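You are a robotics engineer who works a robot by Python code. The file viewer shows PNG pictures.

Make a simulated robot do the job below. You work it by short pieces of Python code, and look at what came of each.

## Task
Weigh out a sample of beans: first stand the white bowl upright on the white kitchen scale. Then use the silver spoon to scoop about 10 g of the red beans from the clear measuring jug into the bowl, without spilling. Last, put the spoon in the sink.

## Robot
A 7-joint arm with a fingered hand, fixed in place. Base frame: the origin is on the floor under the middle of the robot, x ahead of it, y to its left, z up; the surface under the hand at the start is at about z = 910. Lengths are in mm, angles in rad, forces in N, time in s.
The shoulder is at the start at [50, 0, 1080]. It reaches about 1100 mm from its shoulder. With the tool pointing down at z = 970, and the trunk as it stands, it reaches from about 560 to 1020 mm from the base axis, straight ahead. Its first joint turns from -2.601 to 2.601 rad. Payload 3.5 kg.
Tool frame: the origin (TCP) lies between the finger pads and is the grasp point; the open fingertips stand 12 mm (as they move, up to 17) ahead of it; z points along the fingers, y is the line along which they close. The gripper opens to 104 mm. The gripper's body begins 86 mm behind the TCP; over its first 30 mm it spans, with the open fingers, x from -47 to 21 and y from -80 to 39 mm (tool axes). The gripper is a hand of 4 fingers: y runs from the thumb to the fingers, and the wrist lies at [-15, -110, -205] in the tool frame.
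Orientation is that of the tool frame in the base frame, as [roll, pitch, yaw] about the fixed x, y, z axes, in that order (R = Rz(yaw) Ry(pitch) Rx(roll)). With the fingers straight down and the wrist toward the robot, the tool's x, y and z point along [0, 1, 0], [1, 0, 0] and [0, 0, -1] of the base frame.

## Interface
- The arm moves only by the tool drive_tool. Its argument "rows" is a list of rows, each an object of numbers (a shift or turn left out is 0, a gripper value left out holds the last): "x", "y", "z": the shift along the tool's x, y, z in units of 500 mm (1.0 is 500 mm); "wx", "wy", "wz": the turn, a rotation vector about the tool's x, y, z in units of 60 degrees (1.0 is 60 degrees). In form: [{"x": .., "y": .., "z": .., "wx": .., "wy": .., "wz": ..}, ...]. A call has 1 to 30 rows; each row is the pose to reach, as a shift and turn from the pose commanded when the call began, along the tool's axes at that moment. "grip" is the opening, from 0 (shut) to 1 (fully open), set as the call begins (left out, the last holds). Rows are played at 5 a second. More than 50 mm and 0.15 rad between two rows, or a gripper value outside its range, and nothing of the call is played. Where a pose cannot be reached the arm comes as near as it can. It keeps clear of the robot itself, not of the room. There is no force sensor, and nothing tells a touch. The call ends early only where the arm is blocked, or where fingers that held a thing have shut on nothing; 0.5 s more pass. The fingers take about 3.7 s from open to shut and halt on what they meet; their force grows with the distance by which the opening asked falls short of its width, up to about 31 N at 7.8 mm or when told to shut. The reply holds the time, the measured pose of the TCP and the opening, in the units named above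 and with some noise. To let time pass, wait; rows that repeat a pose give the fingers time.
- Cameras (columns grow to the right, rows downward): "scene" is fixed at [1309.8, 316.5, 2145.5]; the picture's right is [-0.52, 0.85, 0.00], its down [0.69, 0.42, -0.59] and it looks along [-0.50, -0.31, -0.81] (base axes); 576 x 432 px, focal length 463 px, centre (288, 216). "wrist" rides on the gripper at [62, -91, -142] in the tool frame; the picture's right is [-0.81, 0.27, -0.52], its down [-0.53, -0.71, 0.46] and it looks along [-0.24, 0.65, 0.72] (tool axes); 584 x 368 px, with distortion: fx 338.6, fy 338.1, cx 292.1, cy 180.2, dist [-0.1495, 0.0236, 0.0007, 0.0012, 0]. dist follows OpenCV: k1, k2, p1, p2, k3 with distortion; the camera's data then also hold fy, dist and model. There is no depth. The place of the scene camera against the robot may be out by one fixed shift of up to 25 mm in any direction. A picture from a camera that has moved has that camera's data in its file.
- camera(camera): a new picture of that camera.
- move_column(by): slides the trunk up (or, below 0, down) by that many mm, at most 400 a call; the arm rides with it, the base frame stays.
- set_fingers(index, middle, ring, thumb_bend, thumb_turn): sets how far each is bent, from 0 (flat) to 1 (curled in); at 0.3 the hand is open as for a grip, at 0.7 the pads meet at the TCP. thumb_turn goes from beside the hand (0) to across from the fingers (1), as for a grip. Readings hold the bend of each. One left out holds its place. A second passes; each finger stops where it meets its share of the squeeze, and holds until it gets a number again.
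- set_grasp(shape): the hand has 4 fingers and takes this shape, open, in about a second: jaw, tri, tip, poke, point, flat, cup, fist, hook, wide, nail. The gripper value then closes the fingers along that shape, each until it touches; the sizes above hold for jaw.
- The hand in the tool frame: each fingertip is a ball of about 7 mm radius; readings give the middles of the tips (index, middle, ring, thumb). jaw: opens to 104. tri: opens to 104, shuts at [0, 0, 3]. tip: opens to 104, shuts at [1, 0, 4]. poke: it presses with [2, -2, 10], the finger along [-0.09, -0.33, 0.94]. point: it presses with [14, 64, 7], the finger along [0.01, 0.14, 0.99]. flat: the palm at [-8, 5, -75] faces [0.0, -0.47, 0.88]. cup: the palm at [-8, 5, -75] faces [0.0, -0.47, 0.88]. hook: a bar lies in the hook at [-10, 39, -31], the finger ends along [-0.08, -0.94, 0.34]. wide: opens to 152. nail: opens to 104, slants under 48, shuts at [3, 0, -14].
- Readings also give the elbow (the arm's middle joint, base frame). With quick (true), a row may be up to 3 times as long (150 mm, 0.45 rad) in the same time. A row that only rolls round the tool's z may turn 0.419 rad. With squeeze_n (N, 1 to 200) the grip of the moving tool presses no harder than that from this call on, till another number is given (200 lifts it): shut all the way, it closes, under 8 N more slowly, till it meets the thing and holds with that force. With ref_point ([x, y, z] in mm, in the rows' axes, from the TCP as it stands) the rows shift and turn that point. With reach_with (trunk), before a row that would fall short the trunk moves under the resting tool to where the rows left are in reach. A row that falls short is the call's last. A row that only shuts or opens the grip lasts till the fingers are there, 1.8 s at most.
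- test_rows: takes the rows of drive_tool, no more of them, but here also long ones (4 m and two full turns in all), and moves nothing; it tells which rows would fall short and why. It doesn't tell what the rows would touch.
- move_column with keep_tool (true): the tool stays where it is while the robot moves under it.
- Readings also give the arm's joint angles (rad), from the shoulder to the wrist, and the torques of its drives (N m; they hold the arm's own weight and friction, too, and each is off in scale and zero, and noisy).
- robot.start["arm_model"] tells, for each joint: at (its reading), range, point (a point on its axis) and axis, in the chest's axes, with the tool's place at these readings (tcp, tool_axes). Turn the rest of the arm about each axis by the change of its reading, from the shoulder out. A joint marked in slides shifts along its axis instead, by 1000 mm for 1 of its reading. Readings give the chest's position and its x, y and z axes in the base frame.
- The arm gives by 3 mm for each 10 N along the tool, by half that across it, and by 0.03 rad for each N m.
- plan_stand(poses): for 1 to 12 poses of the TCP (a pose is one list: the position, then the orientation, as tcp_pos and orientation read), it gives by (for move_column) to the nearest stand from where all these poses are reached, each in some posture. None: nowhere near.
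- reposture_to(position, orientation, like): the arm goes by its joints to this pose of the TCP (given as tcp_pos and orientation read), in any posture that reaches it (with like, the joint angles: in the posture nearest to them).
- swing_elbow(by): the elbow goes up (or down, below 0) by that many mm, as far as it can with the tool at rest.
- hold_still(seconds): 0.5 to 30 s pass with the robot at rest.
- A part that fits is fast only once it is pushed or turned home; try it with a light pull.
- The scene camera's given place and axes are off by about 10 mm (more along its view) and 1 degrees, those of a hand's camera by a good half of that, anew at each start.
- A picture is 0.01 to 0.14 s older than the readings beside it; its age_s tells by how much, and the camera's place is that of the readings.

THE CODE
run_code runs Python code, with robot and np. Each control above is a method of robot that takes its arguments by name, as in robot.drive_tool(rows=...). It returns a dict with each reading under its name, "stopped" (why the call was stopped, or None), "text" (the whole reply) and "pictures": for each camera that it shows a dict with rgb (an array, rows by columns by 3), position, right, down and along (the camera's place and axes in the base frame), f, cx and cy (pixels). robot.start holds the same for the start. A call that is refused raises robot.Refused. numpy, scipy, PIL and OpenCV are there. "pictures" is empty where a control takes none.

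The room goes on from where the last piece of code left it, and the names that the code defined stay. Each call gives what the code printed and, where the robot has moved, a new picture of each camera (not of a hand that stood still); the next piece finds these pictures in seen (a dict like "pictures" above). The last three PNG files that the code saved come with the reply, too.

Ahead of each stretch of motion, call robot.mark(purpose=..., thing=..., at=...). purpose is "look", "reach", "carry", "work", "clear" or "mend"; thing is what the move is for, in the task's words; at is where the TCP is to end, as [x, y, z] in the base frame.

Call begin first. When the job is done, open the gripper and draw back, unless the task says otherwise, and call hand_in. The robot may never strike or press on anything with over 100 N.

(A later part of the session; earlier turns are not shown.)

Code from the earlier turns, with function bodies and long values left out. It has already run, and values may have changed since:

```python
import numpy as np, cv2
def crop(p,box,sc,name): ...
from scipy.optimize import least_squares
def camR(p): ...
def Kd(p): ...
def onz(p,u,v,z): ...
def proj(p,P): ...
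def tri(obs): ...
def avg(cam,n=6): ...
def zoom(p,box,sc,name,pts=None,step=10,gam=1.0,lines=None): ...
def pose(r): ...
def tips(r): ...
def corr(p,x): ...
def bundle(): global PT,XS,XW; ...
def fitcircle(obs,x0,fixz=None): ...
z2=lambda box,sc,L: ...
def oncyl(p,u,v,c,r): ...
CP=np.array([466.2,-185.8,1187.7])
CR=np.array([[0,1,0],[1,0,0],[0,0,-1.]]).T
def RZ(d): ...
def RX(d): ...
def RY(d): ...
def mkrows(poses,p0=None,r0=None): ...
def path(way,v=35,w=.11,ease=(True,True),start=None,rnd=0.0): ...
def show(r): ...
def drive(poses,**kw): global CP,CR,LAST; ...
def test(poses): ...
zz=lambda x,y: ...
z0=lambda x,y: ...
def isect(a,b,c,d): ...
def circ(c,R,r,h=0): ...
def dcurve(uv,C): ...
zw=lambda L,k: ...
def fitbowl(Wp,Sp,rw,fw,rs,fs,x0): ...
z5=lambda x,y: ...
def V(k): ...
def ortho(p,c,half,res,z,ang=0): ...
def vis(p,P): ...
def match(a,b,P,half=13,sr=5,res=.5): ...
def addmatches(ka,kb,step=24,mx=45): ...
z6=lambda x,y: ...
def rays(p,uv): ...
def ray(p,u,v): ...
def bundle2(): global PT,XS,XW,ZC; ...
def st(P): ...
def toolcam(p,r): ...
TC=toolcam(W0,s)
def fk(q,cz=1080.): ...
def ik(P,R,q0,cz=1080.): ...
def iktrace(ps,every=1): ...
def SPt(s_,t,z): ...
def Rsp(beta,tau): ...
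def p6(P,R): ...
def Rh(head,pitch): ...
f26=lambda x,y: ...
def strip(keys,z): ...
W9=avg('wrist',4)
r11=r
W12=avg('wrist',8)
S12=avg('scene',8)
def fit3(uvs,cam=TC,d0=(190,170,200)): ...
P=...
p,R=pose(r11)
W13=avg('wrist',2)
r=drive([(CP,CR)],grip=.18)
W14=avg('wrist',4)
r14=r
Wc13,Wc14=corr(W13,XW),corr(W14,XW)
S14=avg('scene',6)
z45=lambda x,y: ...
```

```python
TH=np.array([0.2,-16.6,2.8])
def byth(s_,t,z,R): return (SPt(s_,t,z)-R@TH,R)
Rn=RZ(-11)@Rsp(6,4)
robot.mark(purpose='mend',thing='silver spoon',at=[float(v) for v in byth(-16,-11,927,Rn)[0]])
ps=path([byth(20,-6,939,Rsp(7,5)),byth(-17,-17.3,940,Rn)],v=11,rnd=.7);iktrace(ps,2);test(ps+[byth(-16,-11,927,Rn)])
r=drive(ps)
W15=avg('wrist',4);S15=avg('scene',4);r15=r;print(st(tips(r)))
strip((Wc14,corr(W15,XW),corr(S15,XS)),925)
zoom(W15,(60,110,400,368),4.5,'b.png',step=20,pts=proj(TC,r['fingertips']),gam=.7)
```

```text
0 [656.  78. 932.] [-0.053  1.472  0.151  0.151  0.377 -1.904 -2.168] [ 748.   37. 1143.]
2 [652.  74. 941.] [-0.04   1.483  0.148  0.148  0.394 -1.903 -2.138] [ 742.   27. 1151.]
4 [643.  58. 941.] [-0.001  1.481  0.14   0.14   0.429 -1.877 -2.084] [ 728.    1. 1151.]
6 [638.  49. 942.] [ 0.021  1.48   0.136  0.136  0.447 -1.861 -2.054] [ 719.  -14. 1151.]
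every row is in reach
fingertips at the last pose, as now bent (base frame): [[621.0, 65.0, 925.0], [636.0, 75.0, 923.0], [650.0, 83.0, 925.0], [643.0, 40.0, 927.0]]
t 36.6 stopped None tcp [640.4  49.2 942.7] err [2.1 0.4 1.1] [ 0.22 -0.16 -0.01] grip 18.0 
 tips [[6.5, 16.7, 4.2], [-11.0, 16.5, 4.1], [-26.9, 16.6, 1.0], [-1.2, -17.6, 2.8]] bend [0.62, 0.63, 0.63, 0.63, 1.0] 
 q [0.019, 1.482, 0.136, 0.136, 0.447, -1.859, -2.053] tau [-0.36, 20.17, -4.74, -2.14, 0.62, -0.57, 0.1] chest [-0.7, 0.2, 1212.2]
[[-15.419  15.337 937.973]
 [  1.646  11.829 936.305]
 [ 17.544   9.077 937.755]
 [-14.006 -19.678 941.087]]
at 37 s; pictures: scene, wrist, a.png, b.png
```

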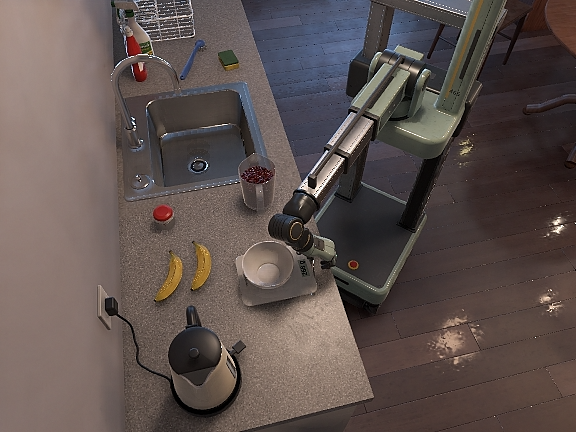

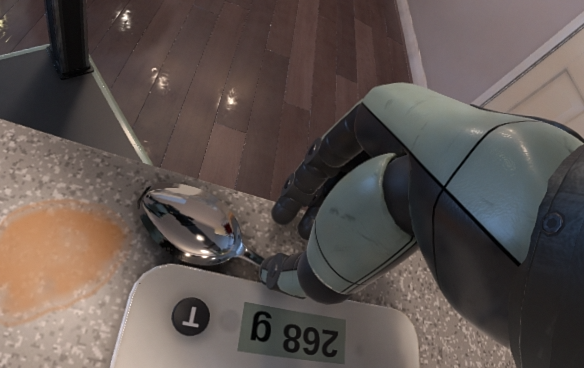

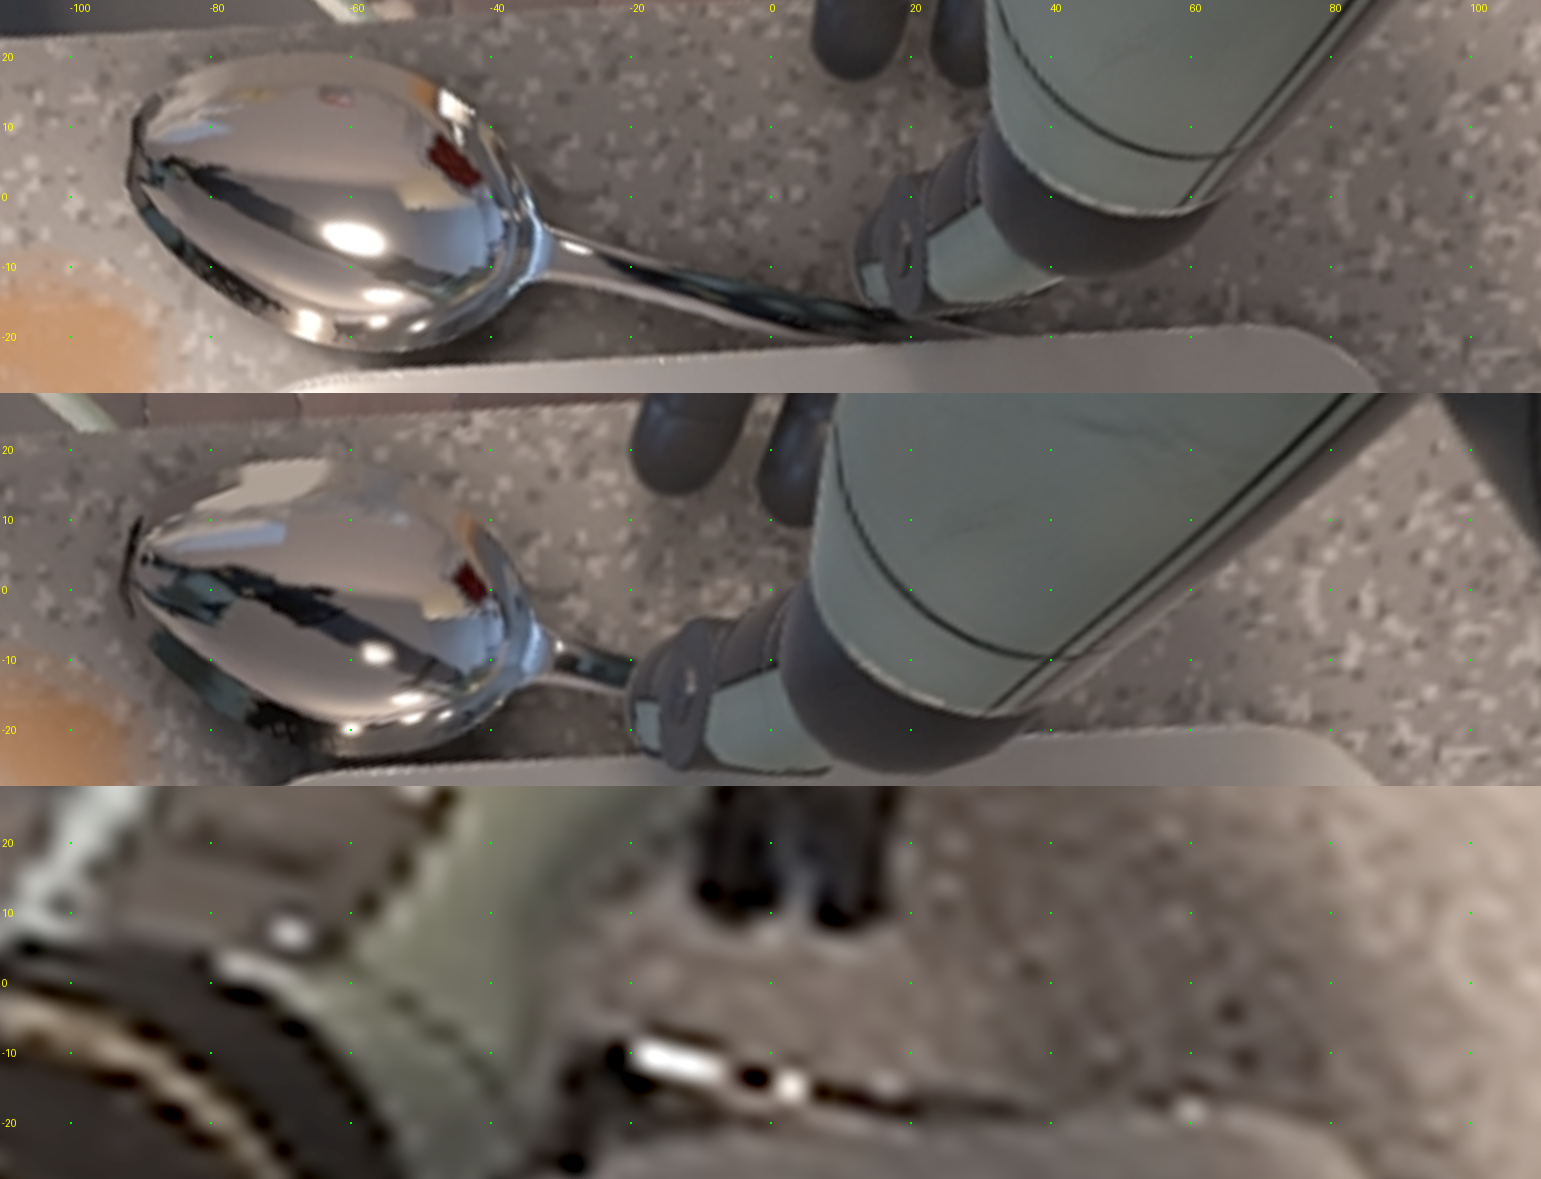

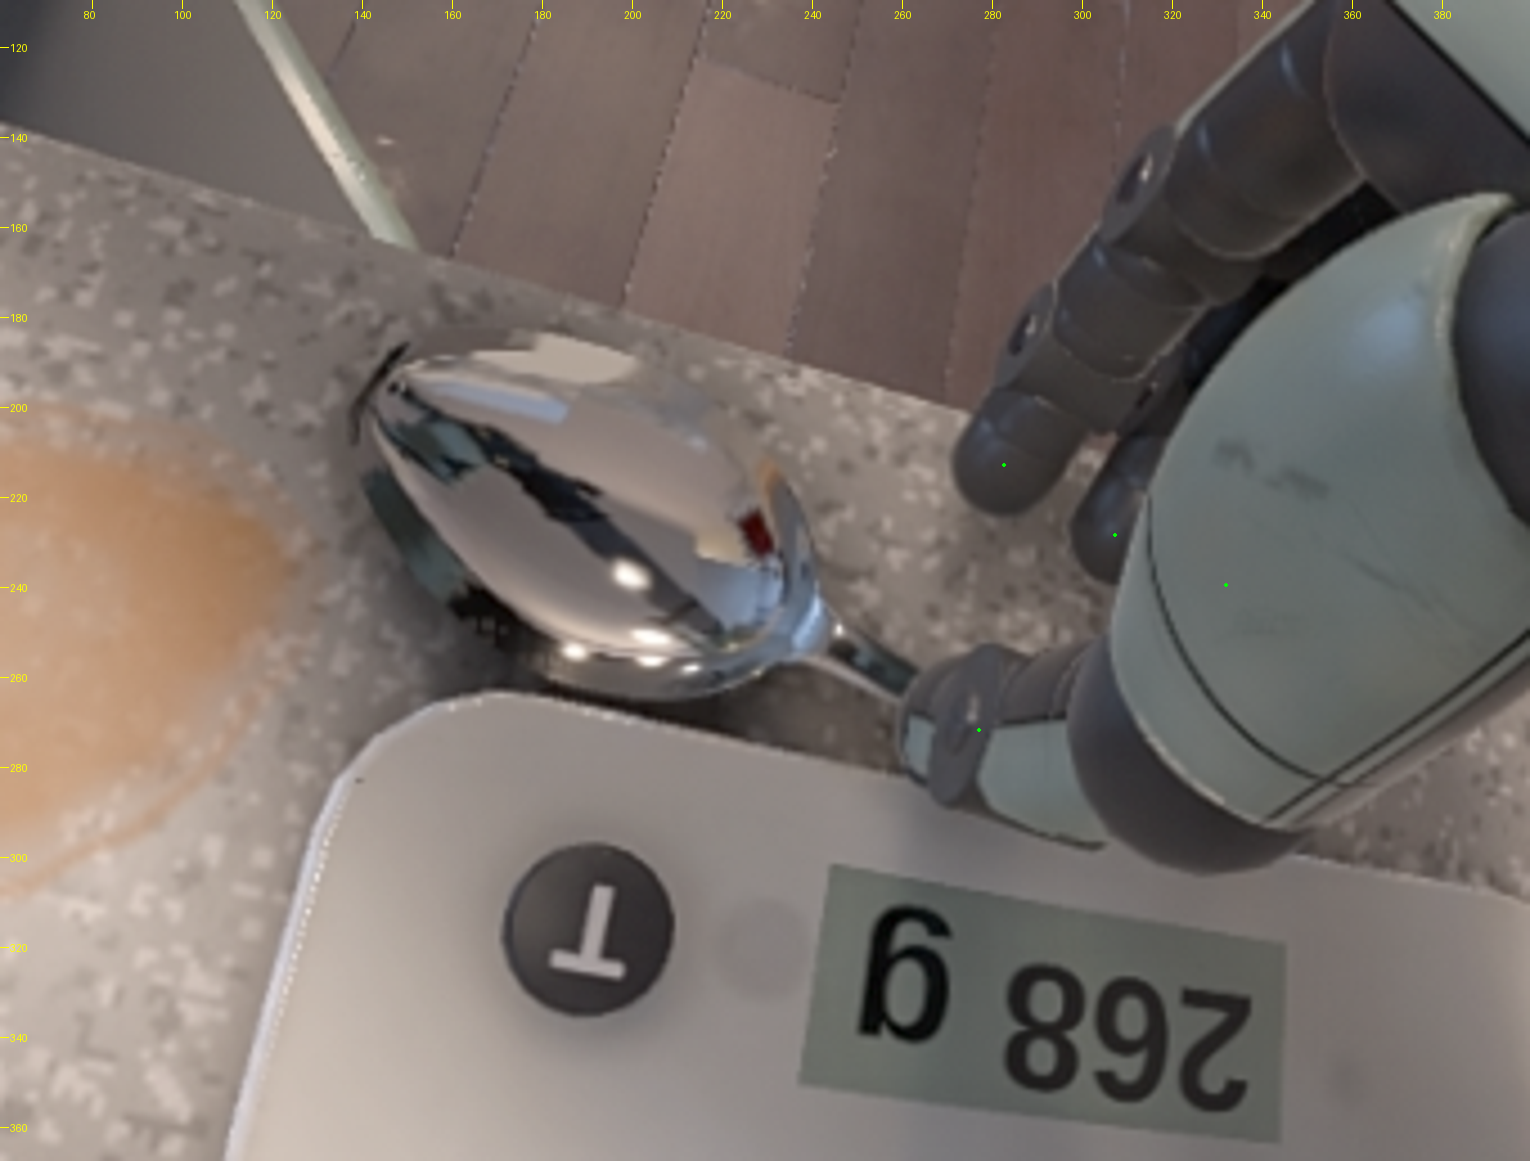

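```python
r=drive([byth(-20,-17.3,937,Rn),byth(-21,-17,933.8,Rn),byth(-20.5,-14.5,931.3,Rn),byth(-20,-12,928.8,Rn),byth(-19.5,-9.5,926.3,Rn)])
W16=avg('wrist',4);S16=avg('scene',4);r16=r;print(st(tips(r)))
strip((corr(W15,XW),corr(W16,XW),corr(S16,XS)),925)
zoom(W16,(60,110,400,368),4.5,'b.png',step=20,pts=proj(TC,r['fingertips']),gam=.7)
```

```text
t 38.0 stopped None tcp [631.2  53.8 928.1] err [-0.   0.8  0.2] [ 0.22 -0.16 -0.01] grip 17.9 
 tips [[6.5, 16.7, 4.2], [-11.0, 16.5, 4.1], [-26.9, 16.6, 1.0], [-0.3, -17.0, 2.8]] bend [0.62, 0.63, 0.63, 0.63, 1.0] 
 q [0.014, 1.461, 0.133, 0.133, 0.445, -1.836, -2.056] tau [-0.79, 19.81, -5.07, -2.72, 0.59, -0.66, 0.13] chest [-0.7, 0.3, 1212.2]
[[-19.195  24.905 923.373]
 [ -2.13   21.397 921.705]
 [ 13.769  18.645 923.155]
 [-18.551  -9.351 926.535]]
at 38 s; pictures: scene, wrist, a.png, b.png
```

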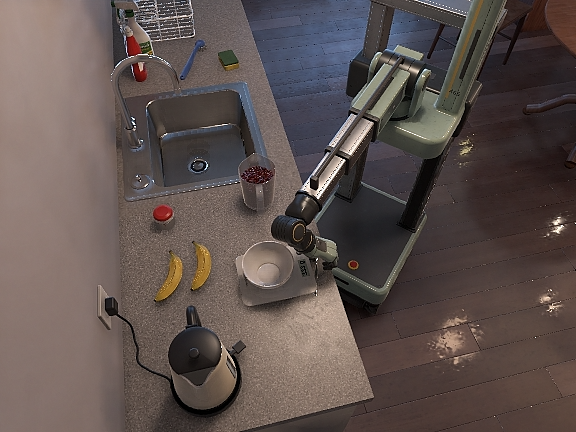

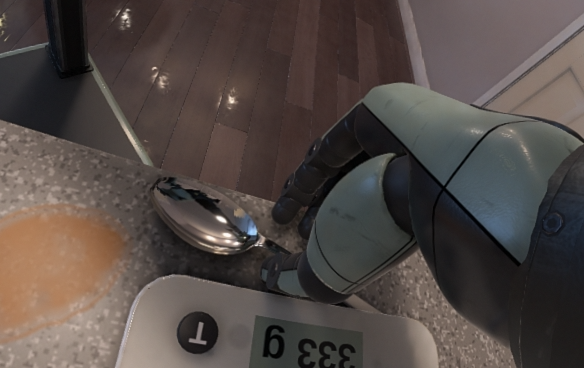

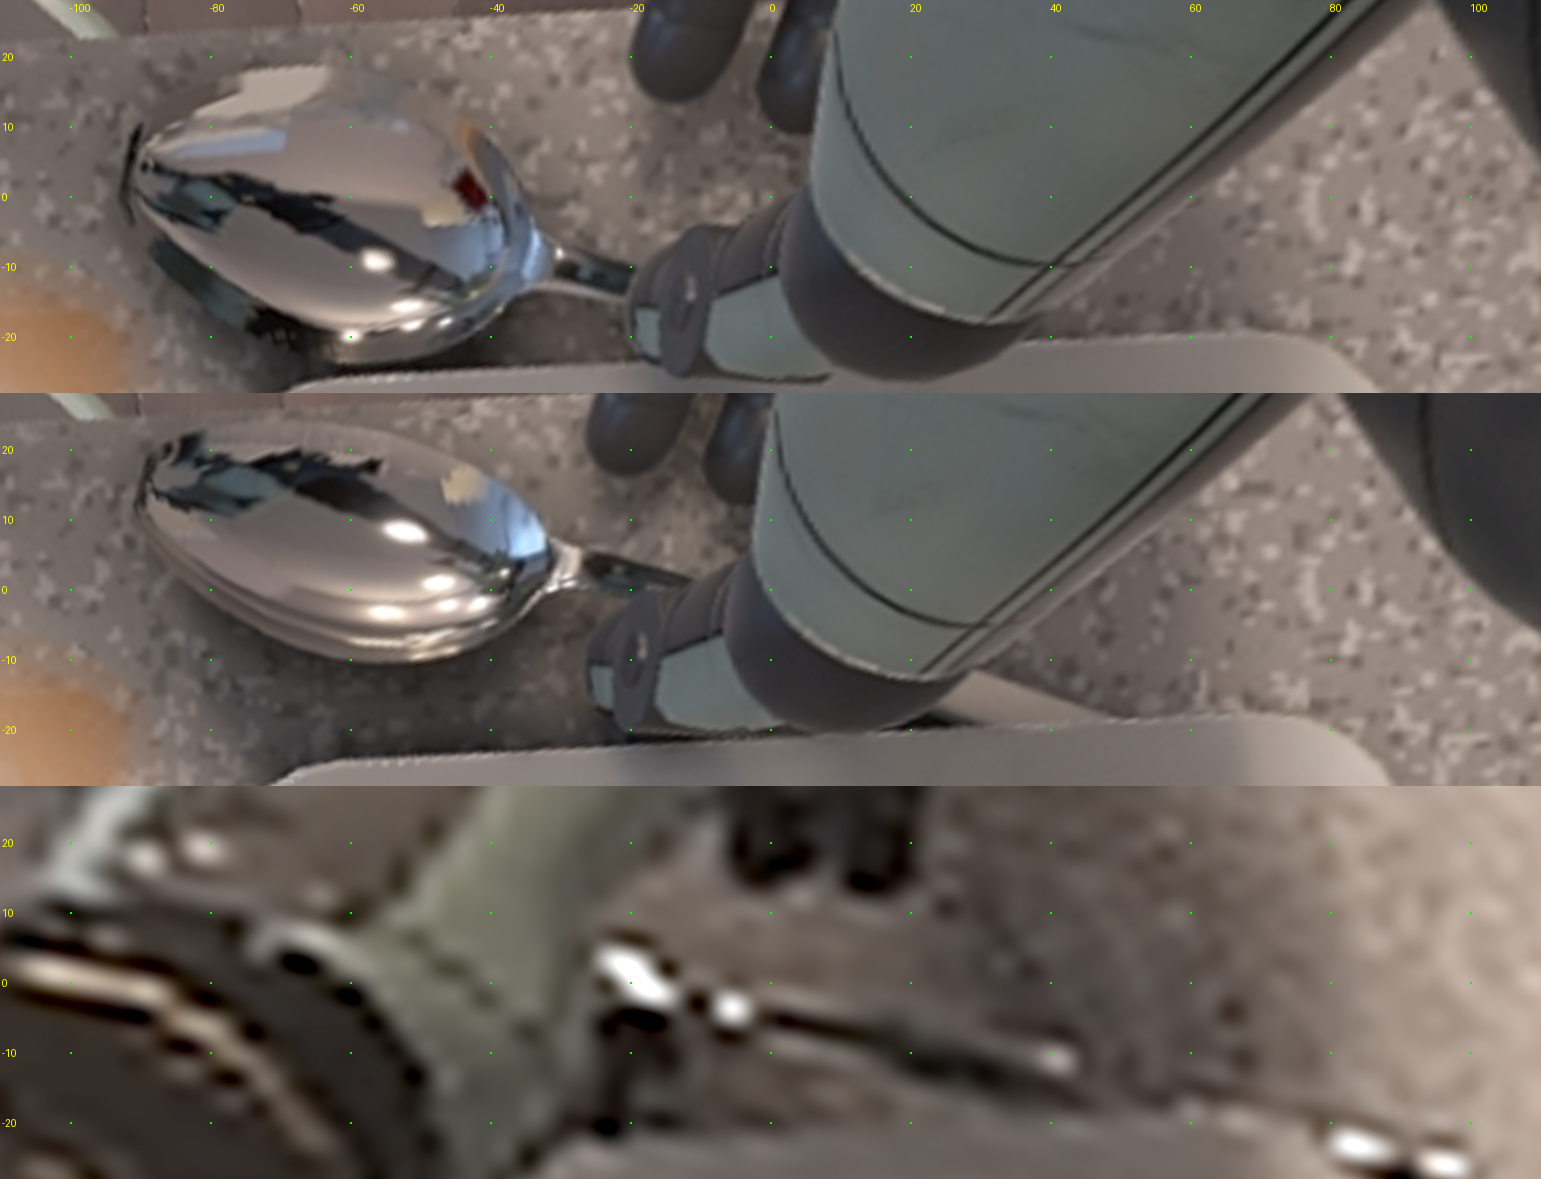

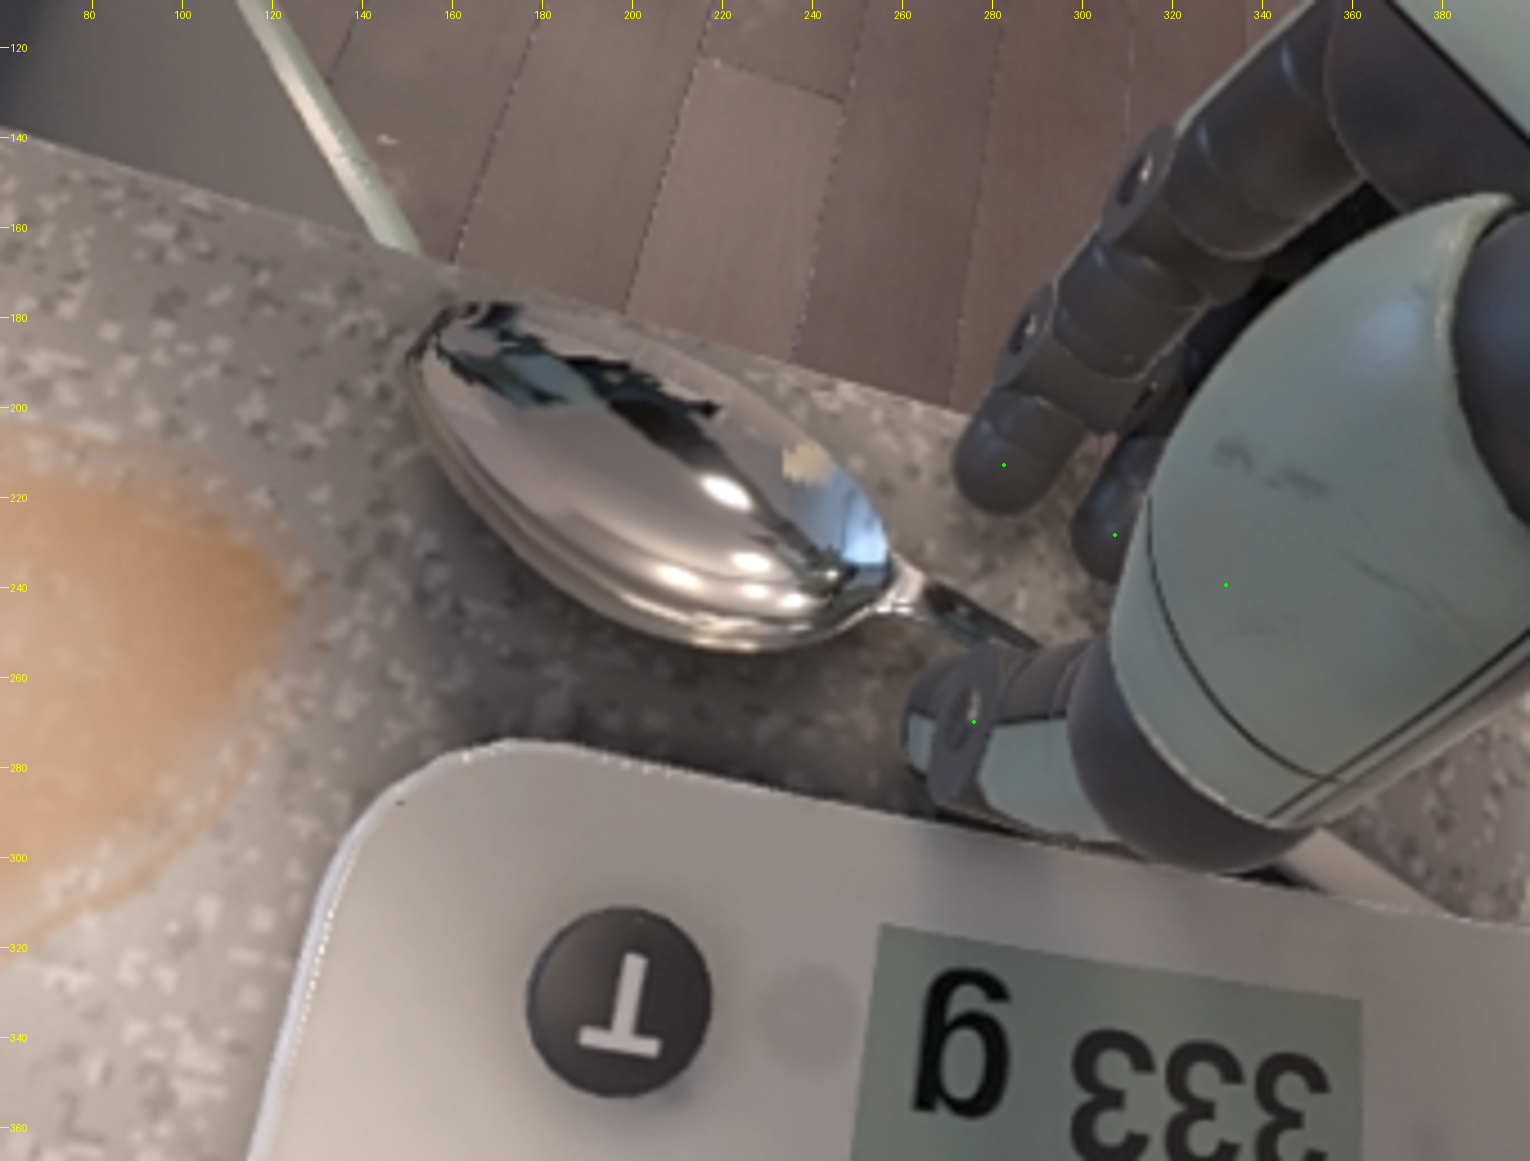

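```python
Pn=CP+[0,0,1.2]
r=drive([(Pn,CR)],grip=0,squeeze_n=4)
W17=avg('wrist',3);r17=r;print(st(tips(r)),st(CP))
zoom(W17,(60,110,420,368),3.5,'b.png',step=20,pts=proj(TC,r['fingertips']),gam=.7)
```

```text
t 38.8 stopped None tcp [632.6  55.  931.3] err [1.4 2.  2.2] [ 0.22 -0.16 -0.01] grip 0.0 
 tips [[5.9, 6.4, 5.6], [-11.2, 8.7, 4.7], [-26.8, 8.8, -0.6], [-0.2, -10.7, 3.1]] bend [0.67, 0.69, 0.69, 0.69, 1.0] 
 q [0.014, 1.463, 0.133, 0.133, 0.447, -1.84, -2.054] tau [-0.7, 19.4, -4.62, -2.49, 0.49, -0.66, 0.09] chest [-0.7, 0.3, 1212.2]
[[-18.806  14.576 925.877]
 [ -1.584  13.638 924.86 ]
 [ 14.271  11.059 928.523]
 [-15.688  -3.213 928.987]] [-15.94    6.876 929.105]
at 39 s; pictures: scene, wrist, b.png
```

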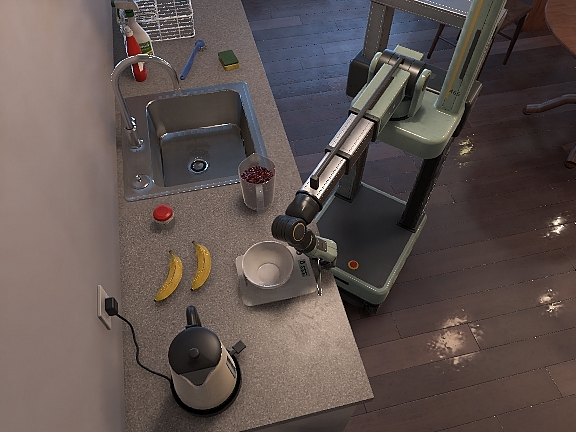

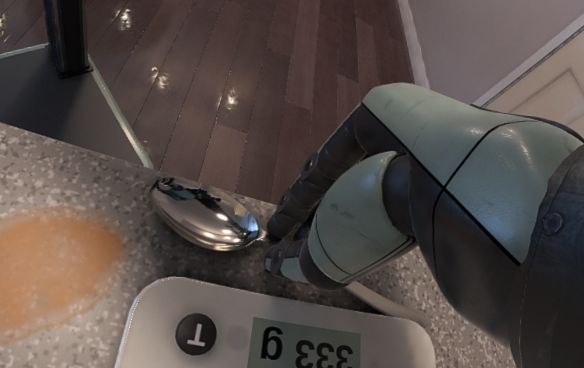

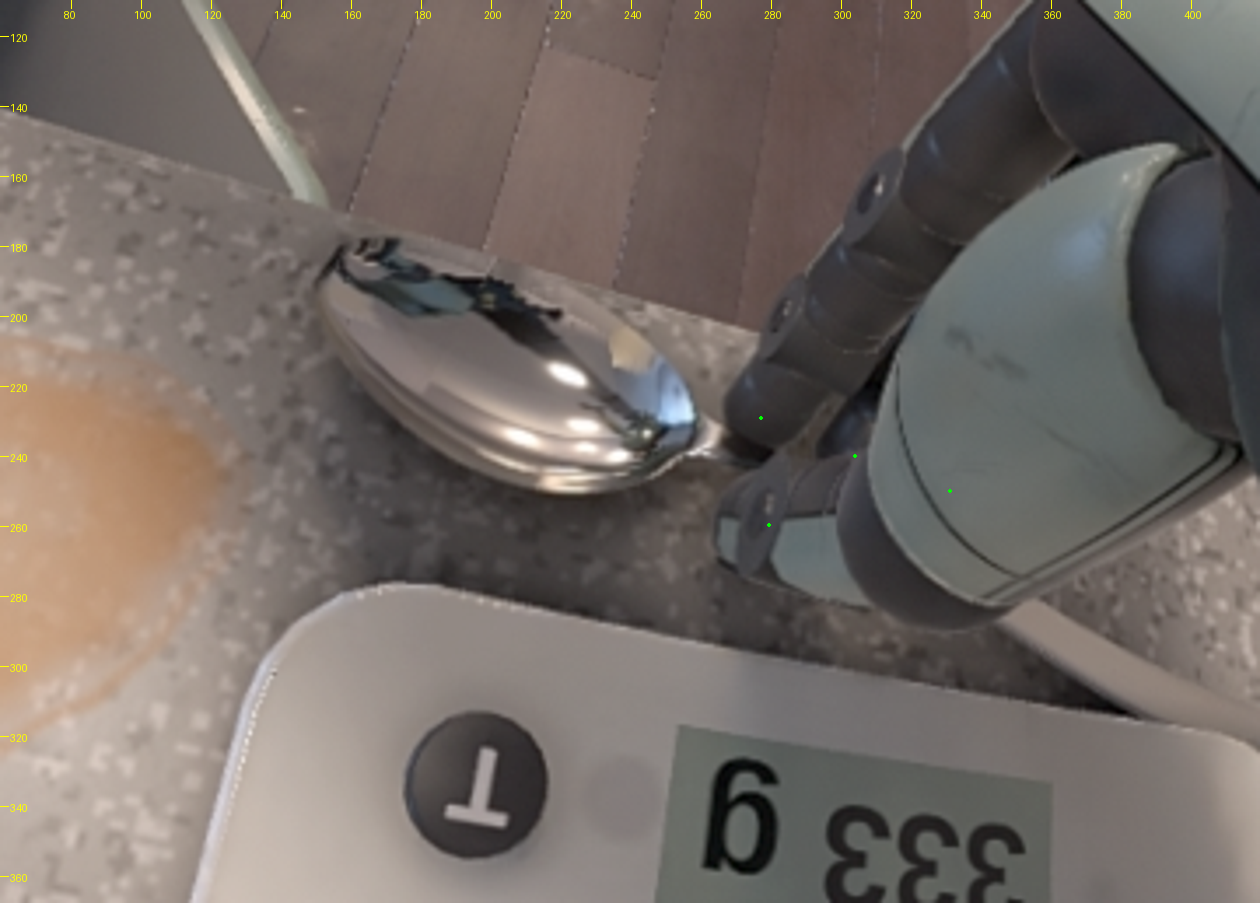

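```python
r=drive(path([(SPt(-16,5.5,928.6),RZ(10)@CR)],v=8,w=.05))
W18=avg('wrist',3);r18=r
zoom(W18,(60,110,460,368),3.5,'b.png',step=20,pts=proj(TC,r['fingertips']),gam=.7)
r=drive([(CP,CR)],grip=.19,squeeze_n=8)
W19=avg('wrist',5);S19=avg('scene',6);r19=r;print(st(tips(r)))
strip((corr(W18,XW),corr(W19,XW),corr(S19,XS)),920)
```

```text
t 40.3 stopped None tcp [632.3  54.  929.3] err [0.2 2.1 0.7] [-0.03 -0.2   0.14] grip 0.0 
 tips [[5.9, 6.4, 5.6], [-10.7, 5.8, 4.2], [-29.1, 0.7, -0.6], [0.9, -11.2, 2.5]] bend [0.68, 0.7, 0.71, 0.69, 1.0] 
 q [-0.005, 1.464, 0.138, 0.138, 0.391, -1.904, -2.201] tau [-1.02, 18.03, -4.21, -1.86, 0.29, -0.66, -0.01] chest [-0.9, 0.3, 1212.2]
t 41.9 stopped None tcp [632.1  52.5 929.9] err [-0.   0.6  1.3] [-0.02 -0.21  0.09] grip 20.5 
 tips [[6.1, 17.3, 3.7], [-10.7, 16.9, 3.9], [-28.1, 17.4, 0.3], [0.1, -18.1, 2.7]] bend [0.62, 0.63, 0.62, 0.62, 1.0] 
 q [-0.005, 1.463, 0.138, 0.138, 0.391, -1.904, -2.203] tau [-0.89, 19.85, -5.16, -2.33, 0.49, -0.81, 0.08] chest [-0.7, 0.3, 1212.2]
[[-21.862  23.073 925.646]
 [ -5.175  22.348 923.781]
 [ 12.506  22.766 925.565]
 [-16.204 -12.284 928.483]]
at 42 s; pictures: scene, wrist, b.png, a.png
```

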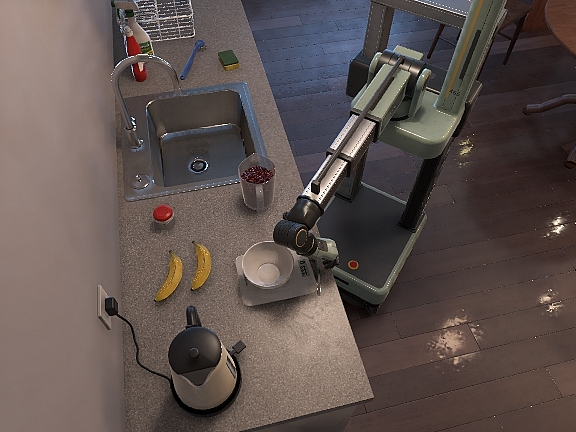

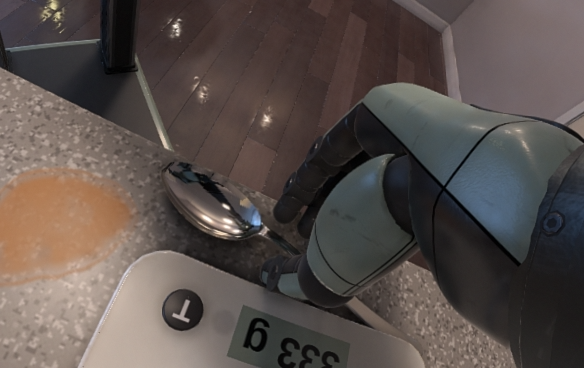

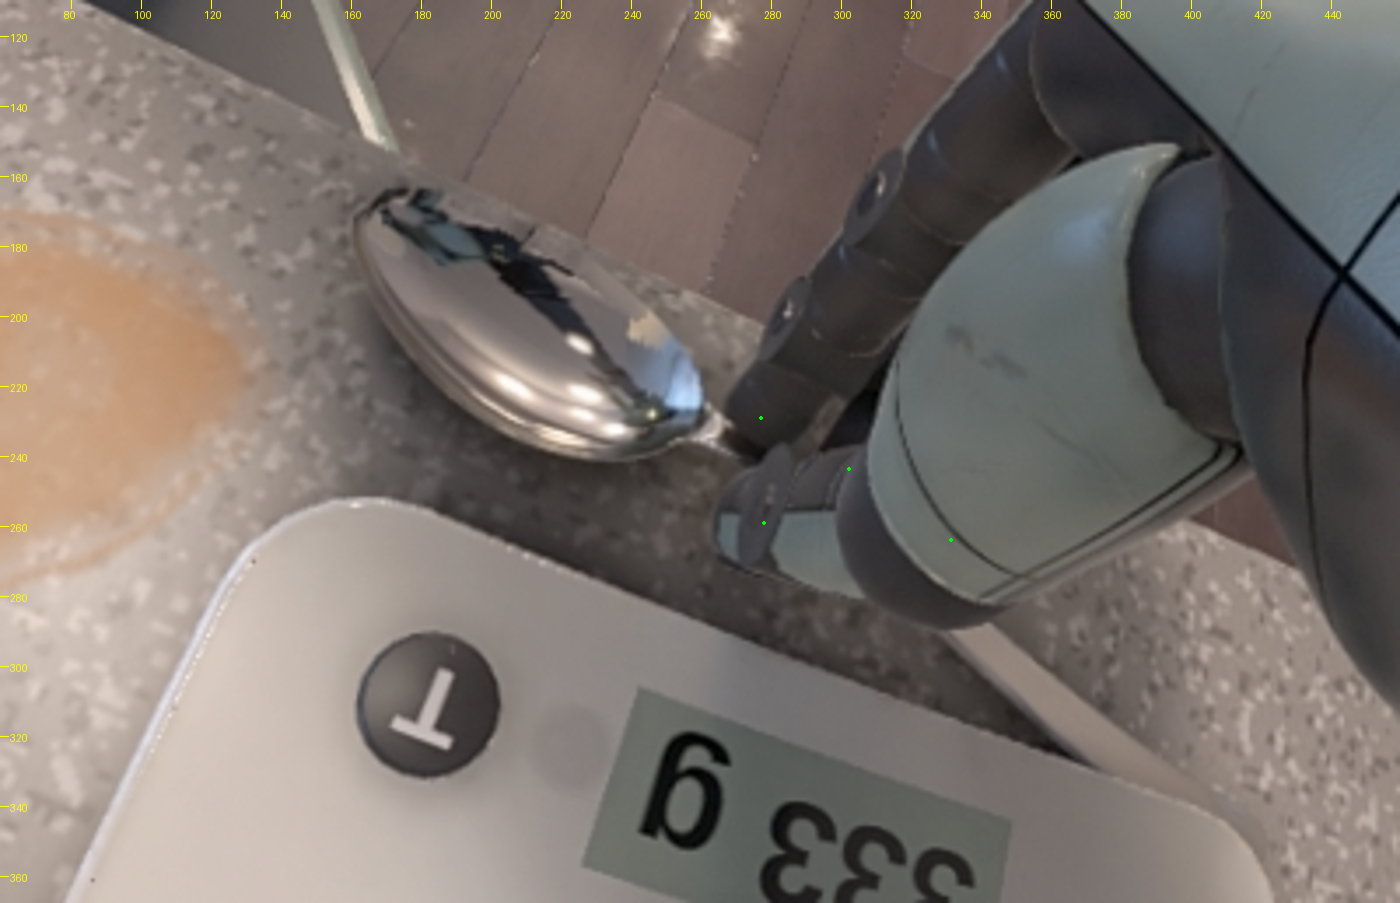

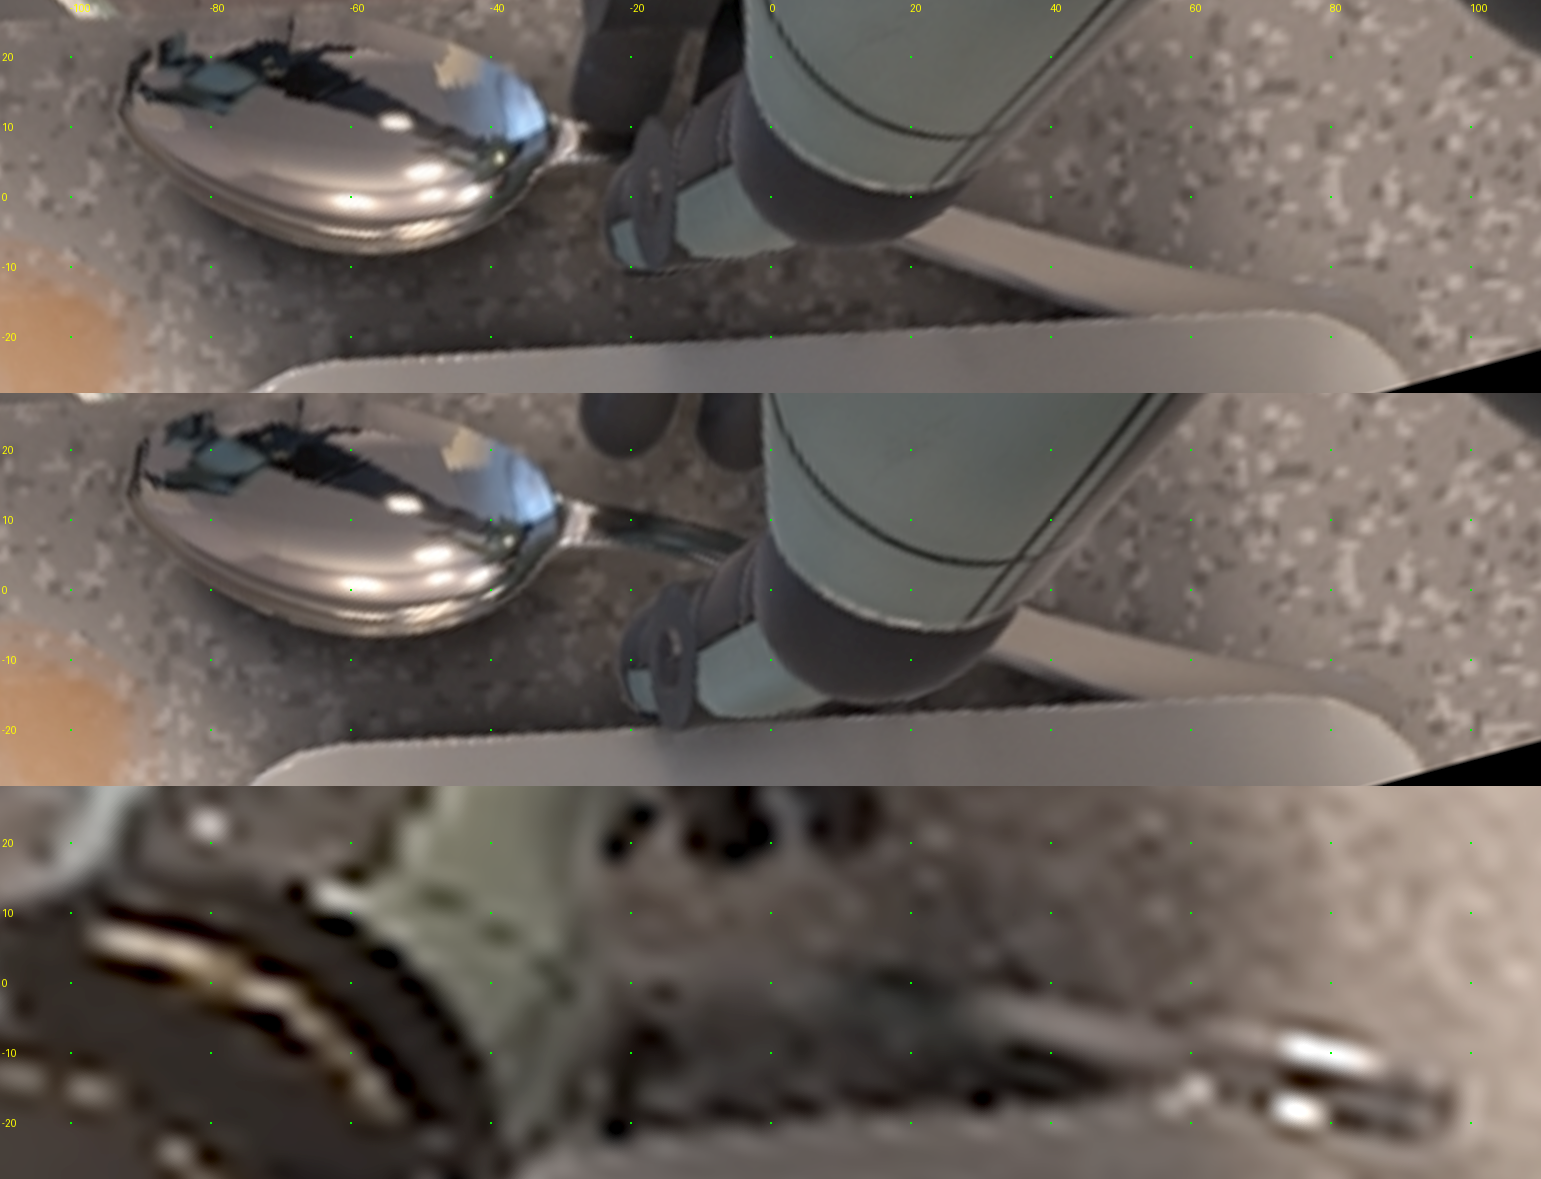

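```python
Rg=RZ(-8)@Rsp(6.5,12)
TH=np.array([0.3,-14.6,2.7])
robot.mark(purpose='mend',thing='silver spoon',at=[float(v) for v in byth(23,-12.6,923.8,Rg)[0]])
ps=path([byth(-8,-11,932.5,RZ(-3)@Rsp(6,6)),byth(23,-15.2,932,Rg)],v=12,rnd=.3,ease=(True,False))+[byth(23,-14.8,929,Rg),byth(23,-13.6,926,Rg),byth(23,-12.6,924,Rg)]
r=drive(ps,grip=.14)
W20=avg('wrist',5);S20=avg('scene',6);r20=r;print(st(tips(r)))
strip((corr(W19,XW),corr(W20,XW),corr(S20,XS)),920)
zoom(W20,(60,110,400,368),4.5,'b.png',step=20,pts=proj(TC,r['fingertips']),gam=.7)
```

```text
t 44.1 stopped None tcp [666.5  78.8 925.5] err [1.3 1.9 1.9] [0.29 0.1  0.04] grip 13.4 
 tips [[6.1, 15.0, 4.5], [-11.0, 12.8, 3.0], [-27.7, 15.4, 0.0], [0.6, -14.0, 2.3]] bend [0.64, 0.65, 0.65, 0.66, 1.0] 
 q [-0.068, 1.473, 0.145, 0.145, 0.326, -1.784, -2.049] tau [0.26, 18.6, -2.67, 0.27, -0.06, -0.04, -0.02] chest [-1.1, 0.5, 1212.2]
[[ 22.609  17.089 918.659]
 [ 39.391  12.863 918.618]
 [ 56.533  13.646 919.064]
 [ 25.056 -11.403 926.298]]
at 44 s; pictures: scene, wrist, a.png, b.png
```

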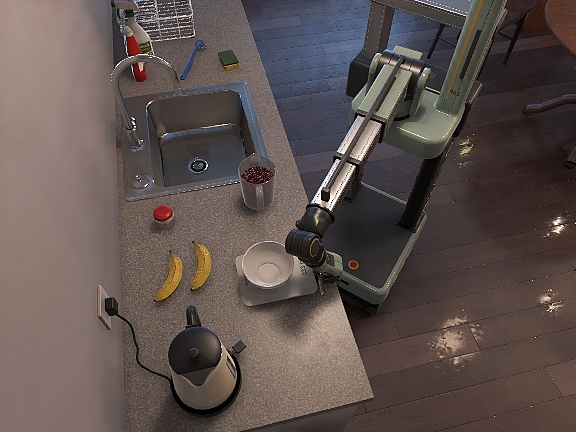

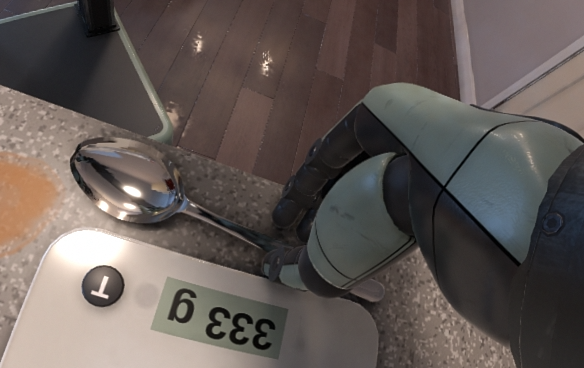

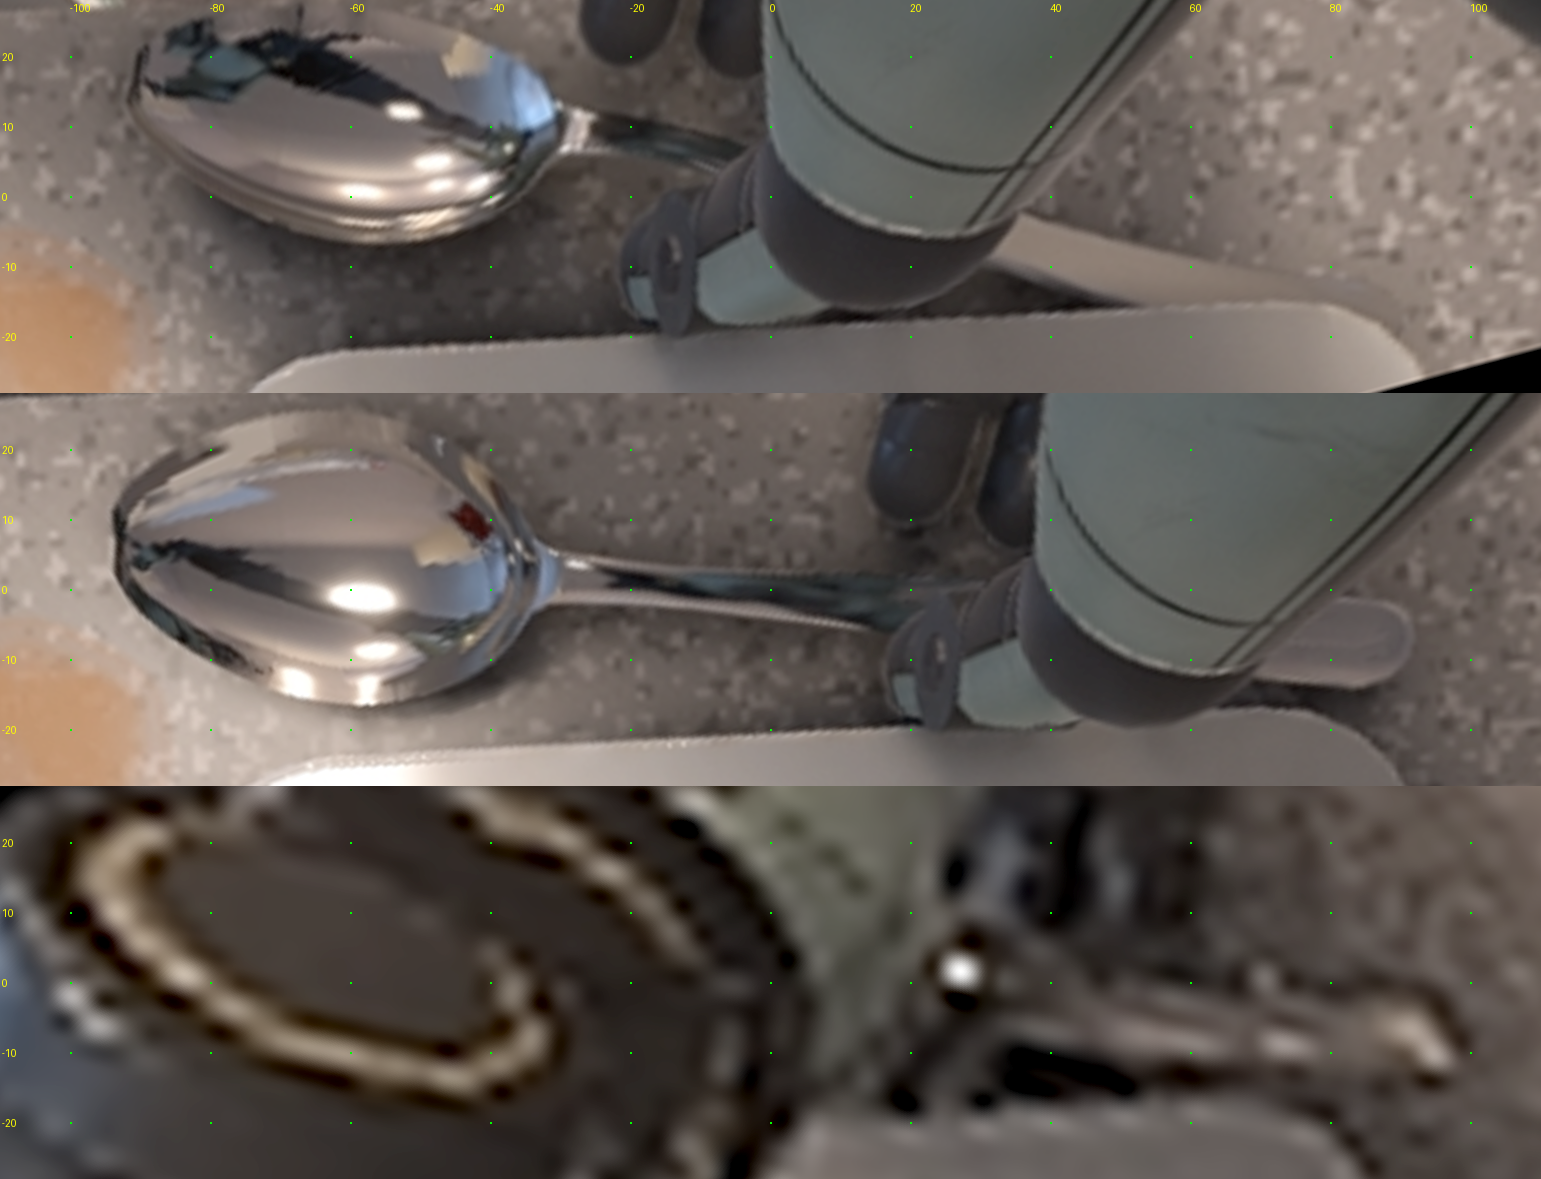

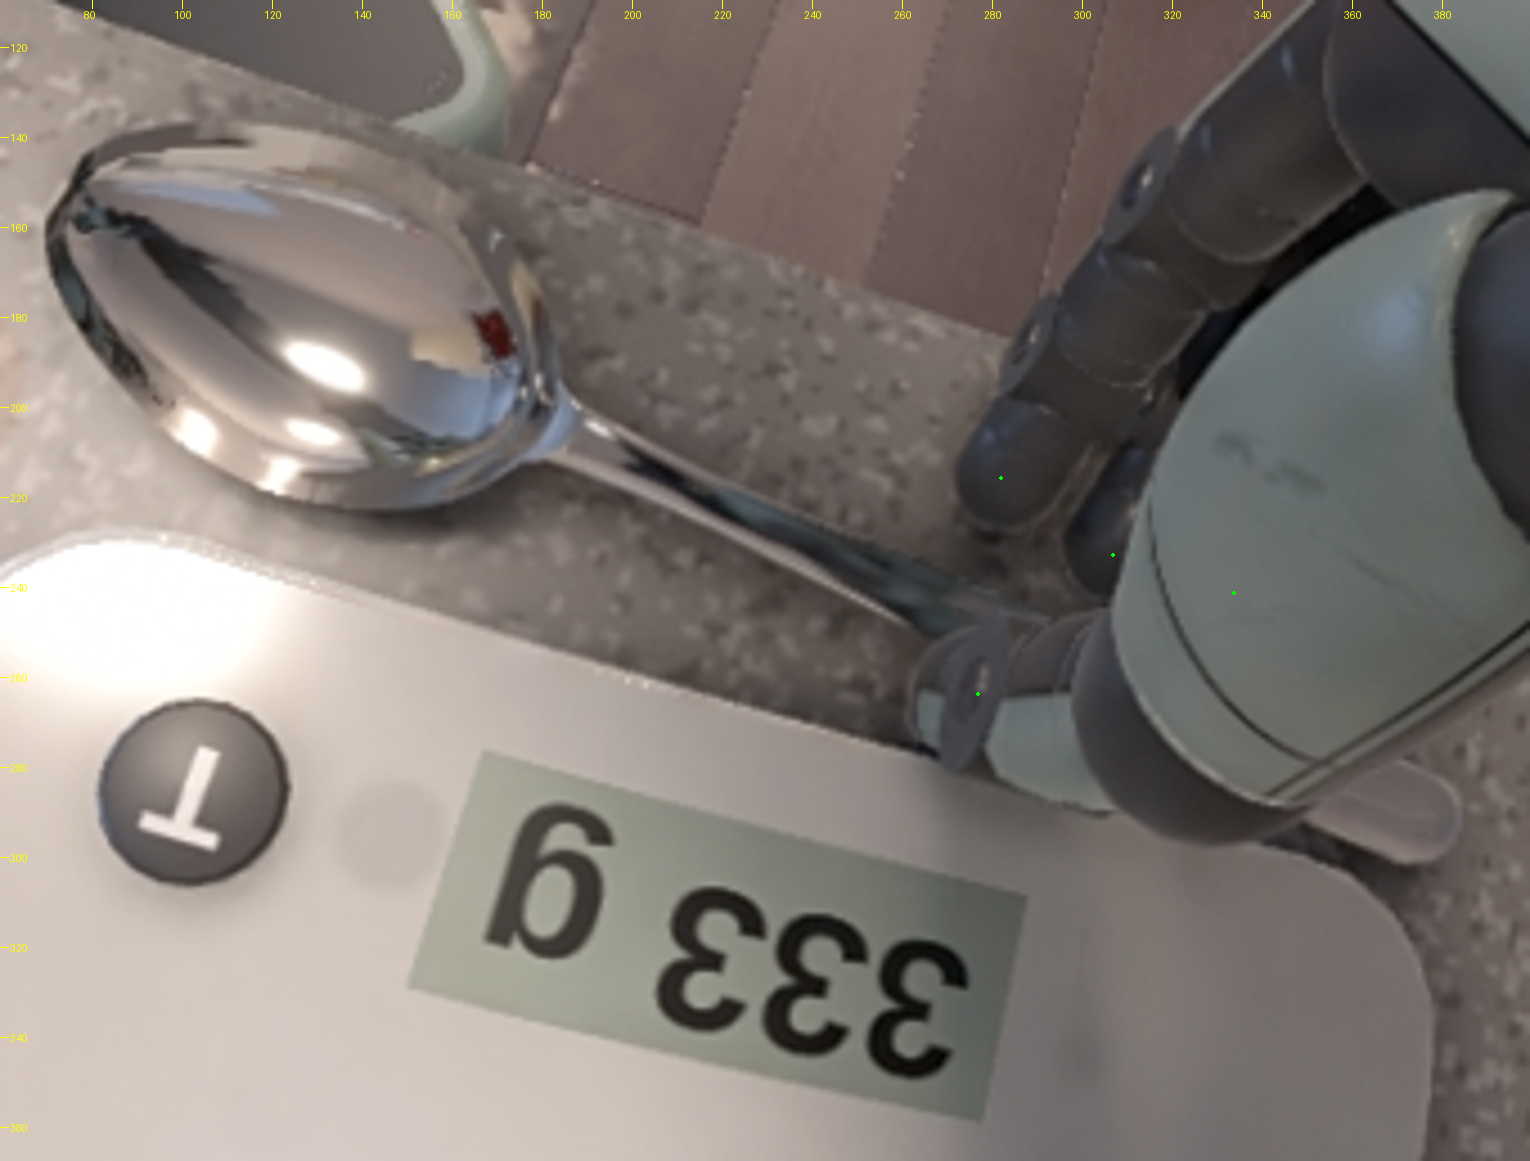

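```python
Rg=RZ(-3)@Rsp(6.5,0)
ps=[byth(23.3,-10.8,923.4,RZ(-6.5)@Rsp(6.5,8.5)),byth(23.6,-9,921.8,RZ(-4.5)@Rsp(6.5,4)),byth(24,-7.3,920.2,Rg)]
iktrace(ps);t=test(ps)
if 'every row' in t['text']:
    r=drive(ps)
    W21=avg('wrist',5);S21=avg('scene',6);r21=r;print(st(tips(r)))
    strip((corr(W20,XW),corr(W21,XW),corr(S21,XS)),920)
    zoom(W21,(60,110,400,368),4.5,'b.png',step=20,pts=proj(TC,r['fingertips']),gam=.7)
```

```text
0 [664.  78. 924.] [-0.054  1.467  0.148  0.148  0.369 -1.82  -2.079] [ 742.   37. 1140.]
1 [663.  80. 923.] [-0.039  1.458  0.153  0.153  0.421 -1.87  -2.111] [ 752.   27. 1133.]
2 [662.  81. 923.] [-0.027  1.449  0.158  0.158  0.466 -1.914 -2.131] [ 761.   19. 1125.]
every row is in reach
fingertips at the last pose, as now bent (base frame): [[648.0, 89.0, 920.0], [662.0, 99.0, 919.0], [675.0, 111.0, 920.0], [671.0, 71.0, 920.0]]
t 45.3 stopped None tcp [662.8  82.1 923.7] err [1.1 1.3 0.9] [0.18 0.03 0.25] grip 13.4 
 tips [[6.1, 15.0, 4.5], [-11.4, 14.9, 4.4], [-27.7, 15.4, 0.0], [0.3, -15.7, 4.2]] bend [0.64, 0.63, 0.65, 0.65, 1.0] 
 q [-0.028, 1.452, 0.159, 0.159, 0.466, -1.913, -2.126] tau [-0.29, 19.51, -4.01, -1.12, 0.33, -0.58, 0.14] chest [-0.9, 0.4, 1212.2]
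[[ 21.281  22.814 919.87 ]
 [ 38.645  21.729 917.979]
 [ 55.342  21.297 920.494]
 [ 25.341  -8.165 919.617]]
at 45 s; pictures: scene, wrist, a.png, b.png
```

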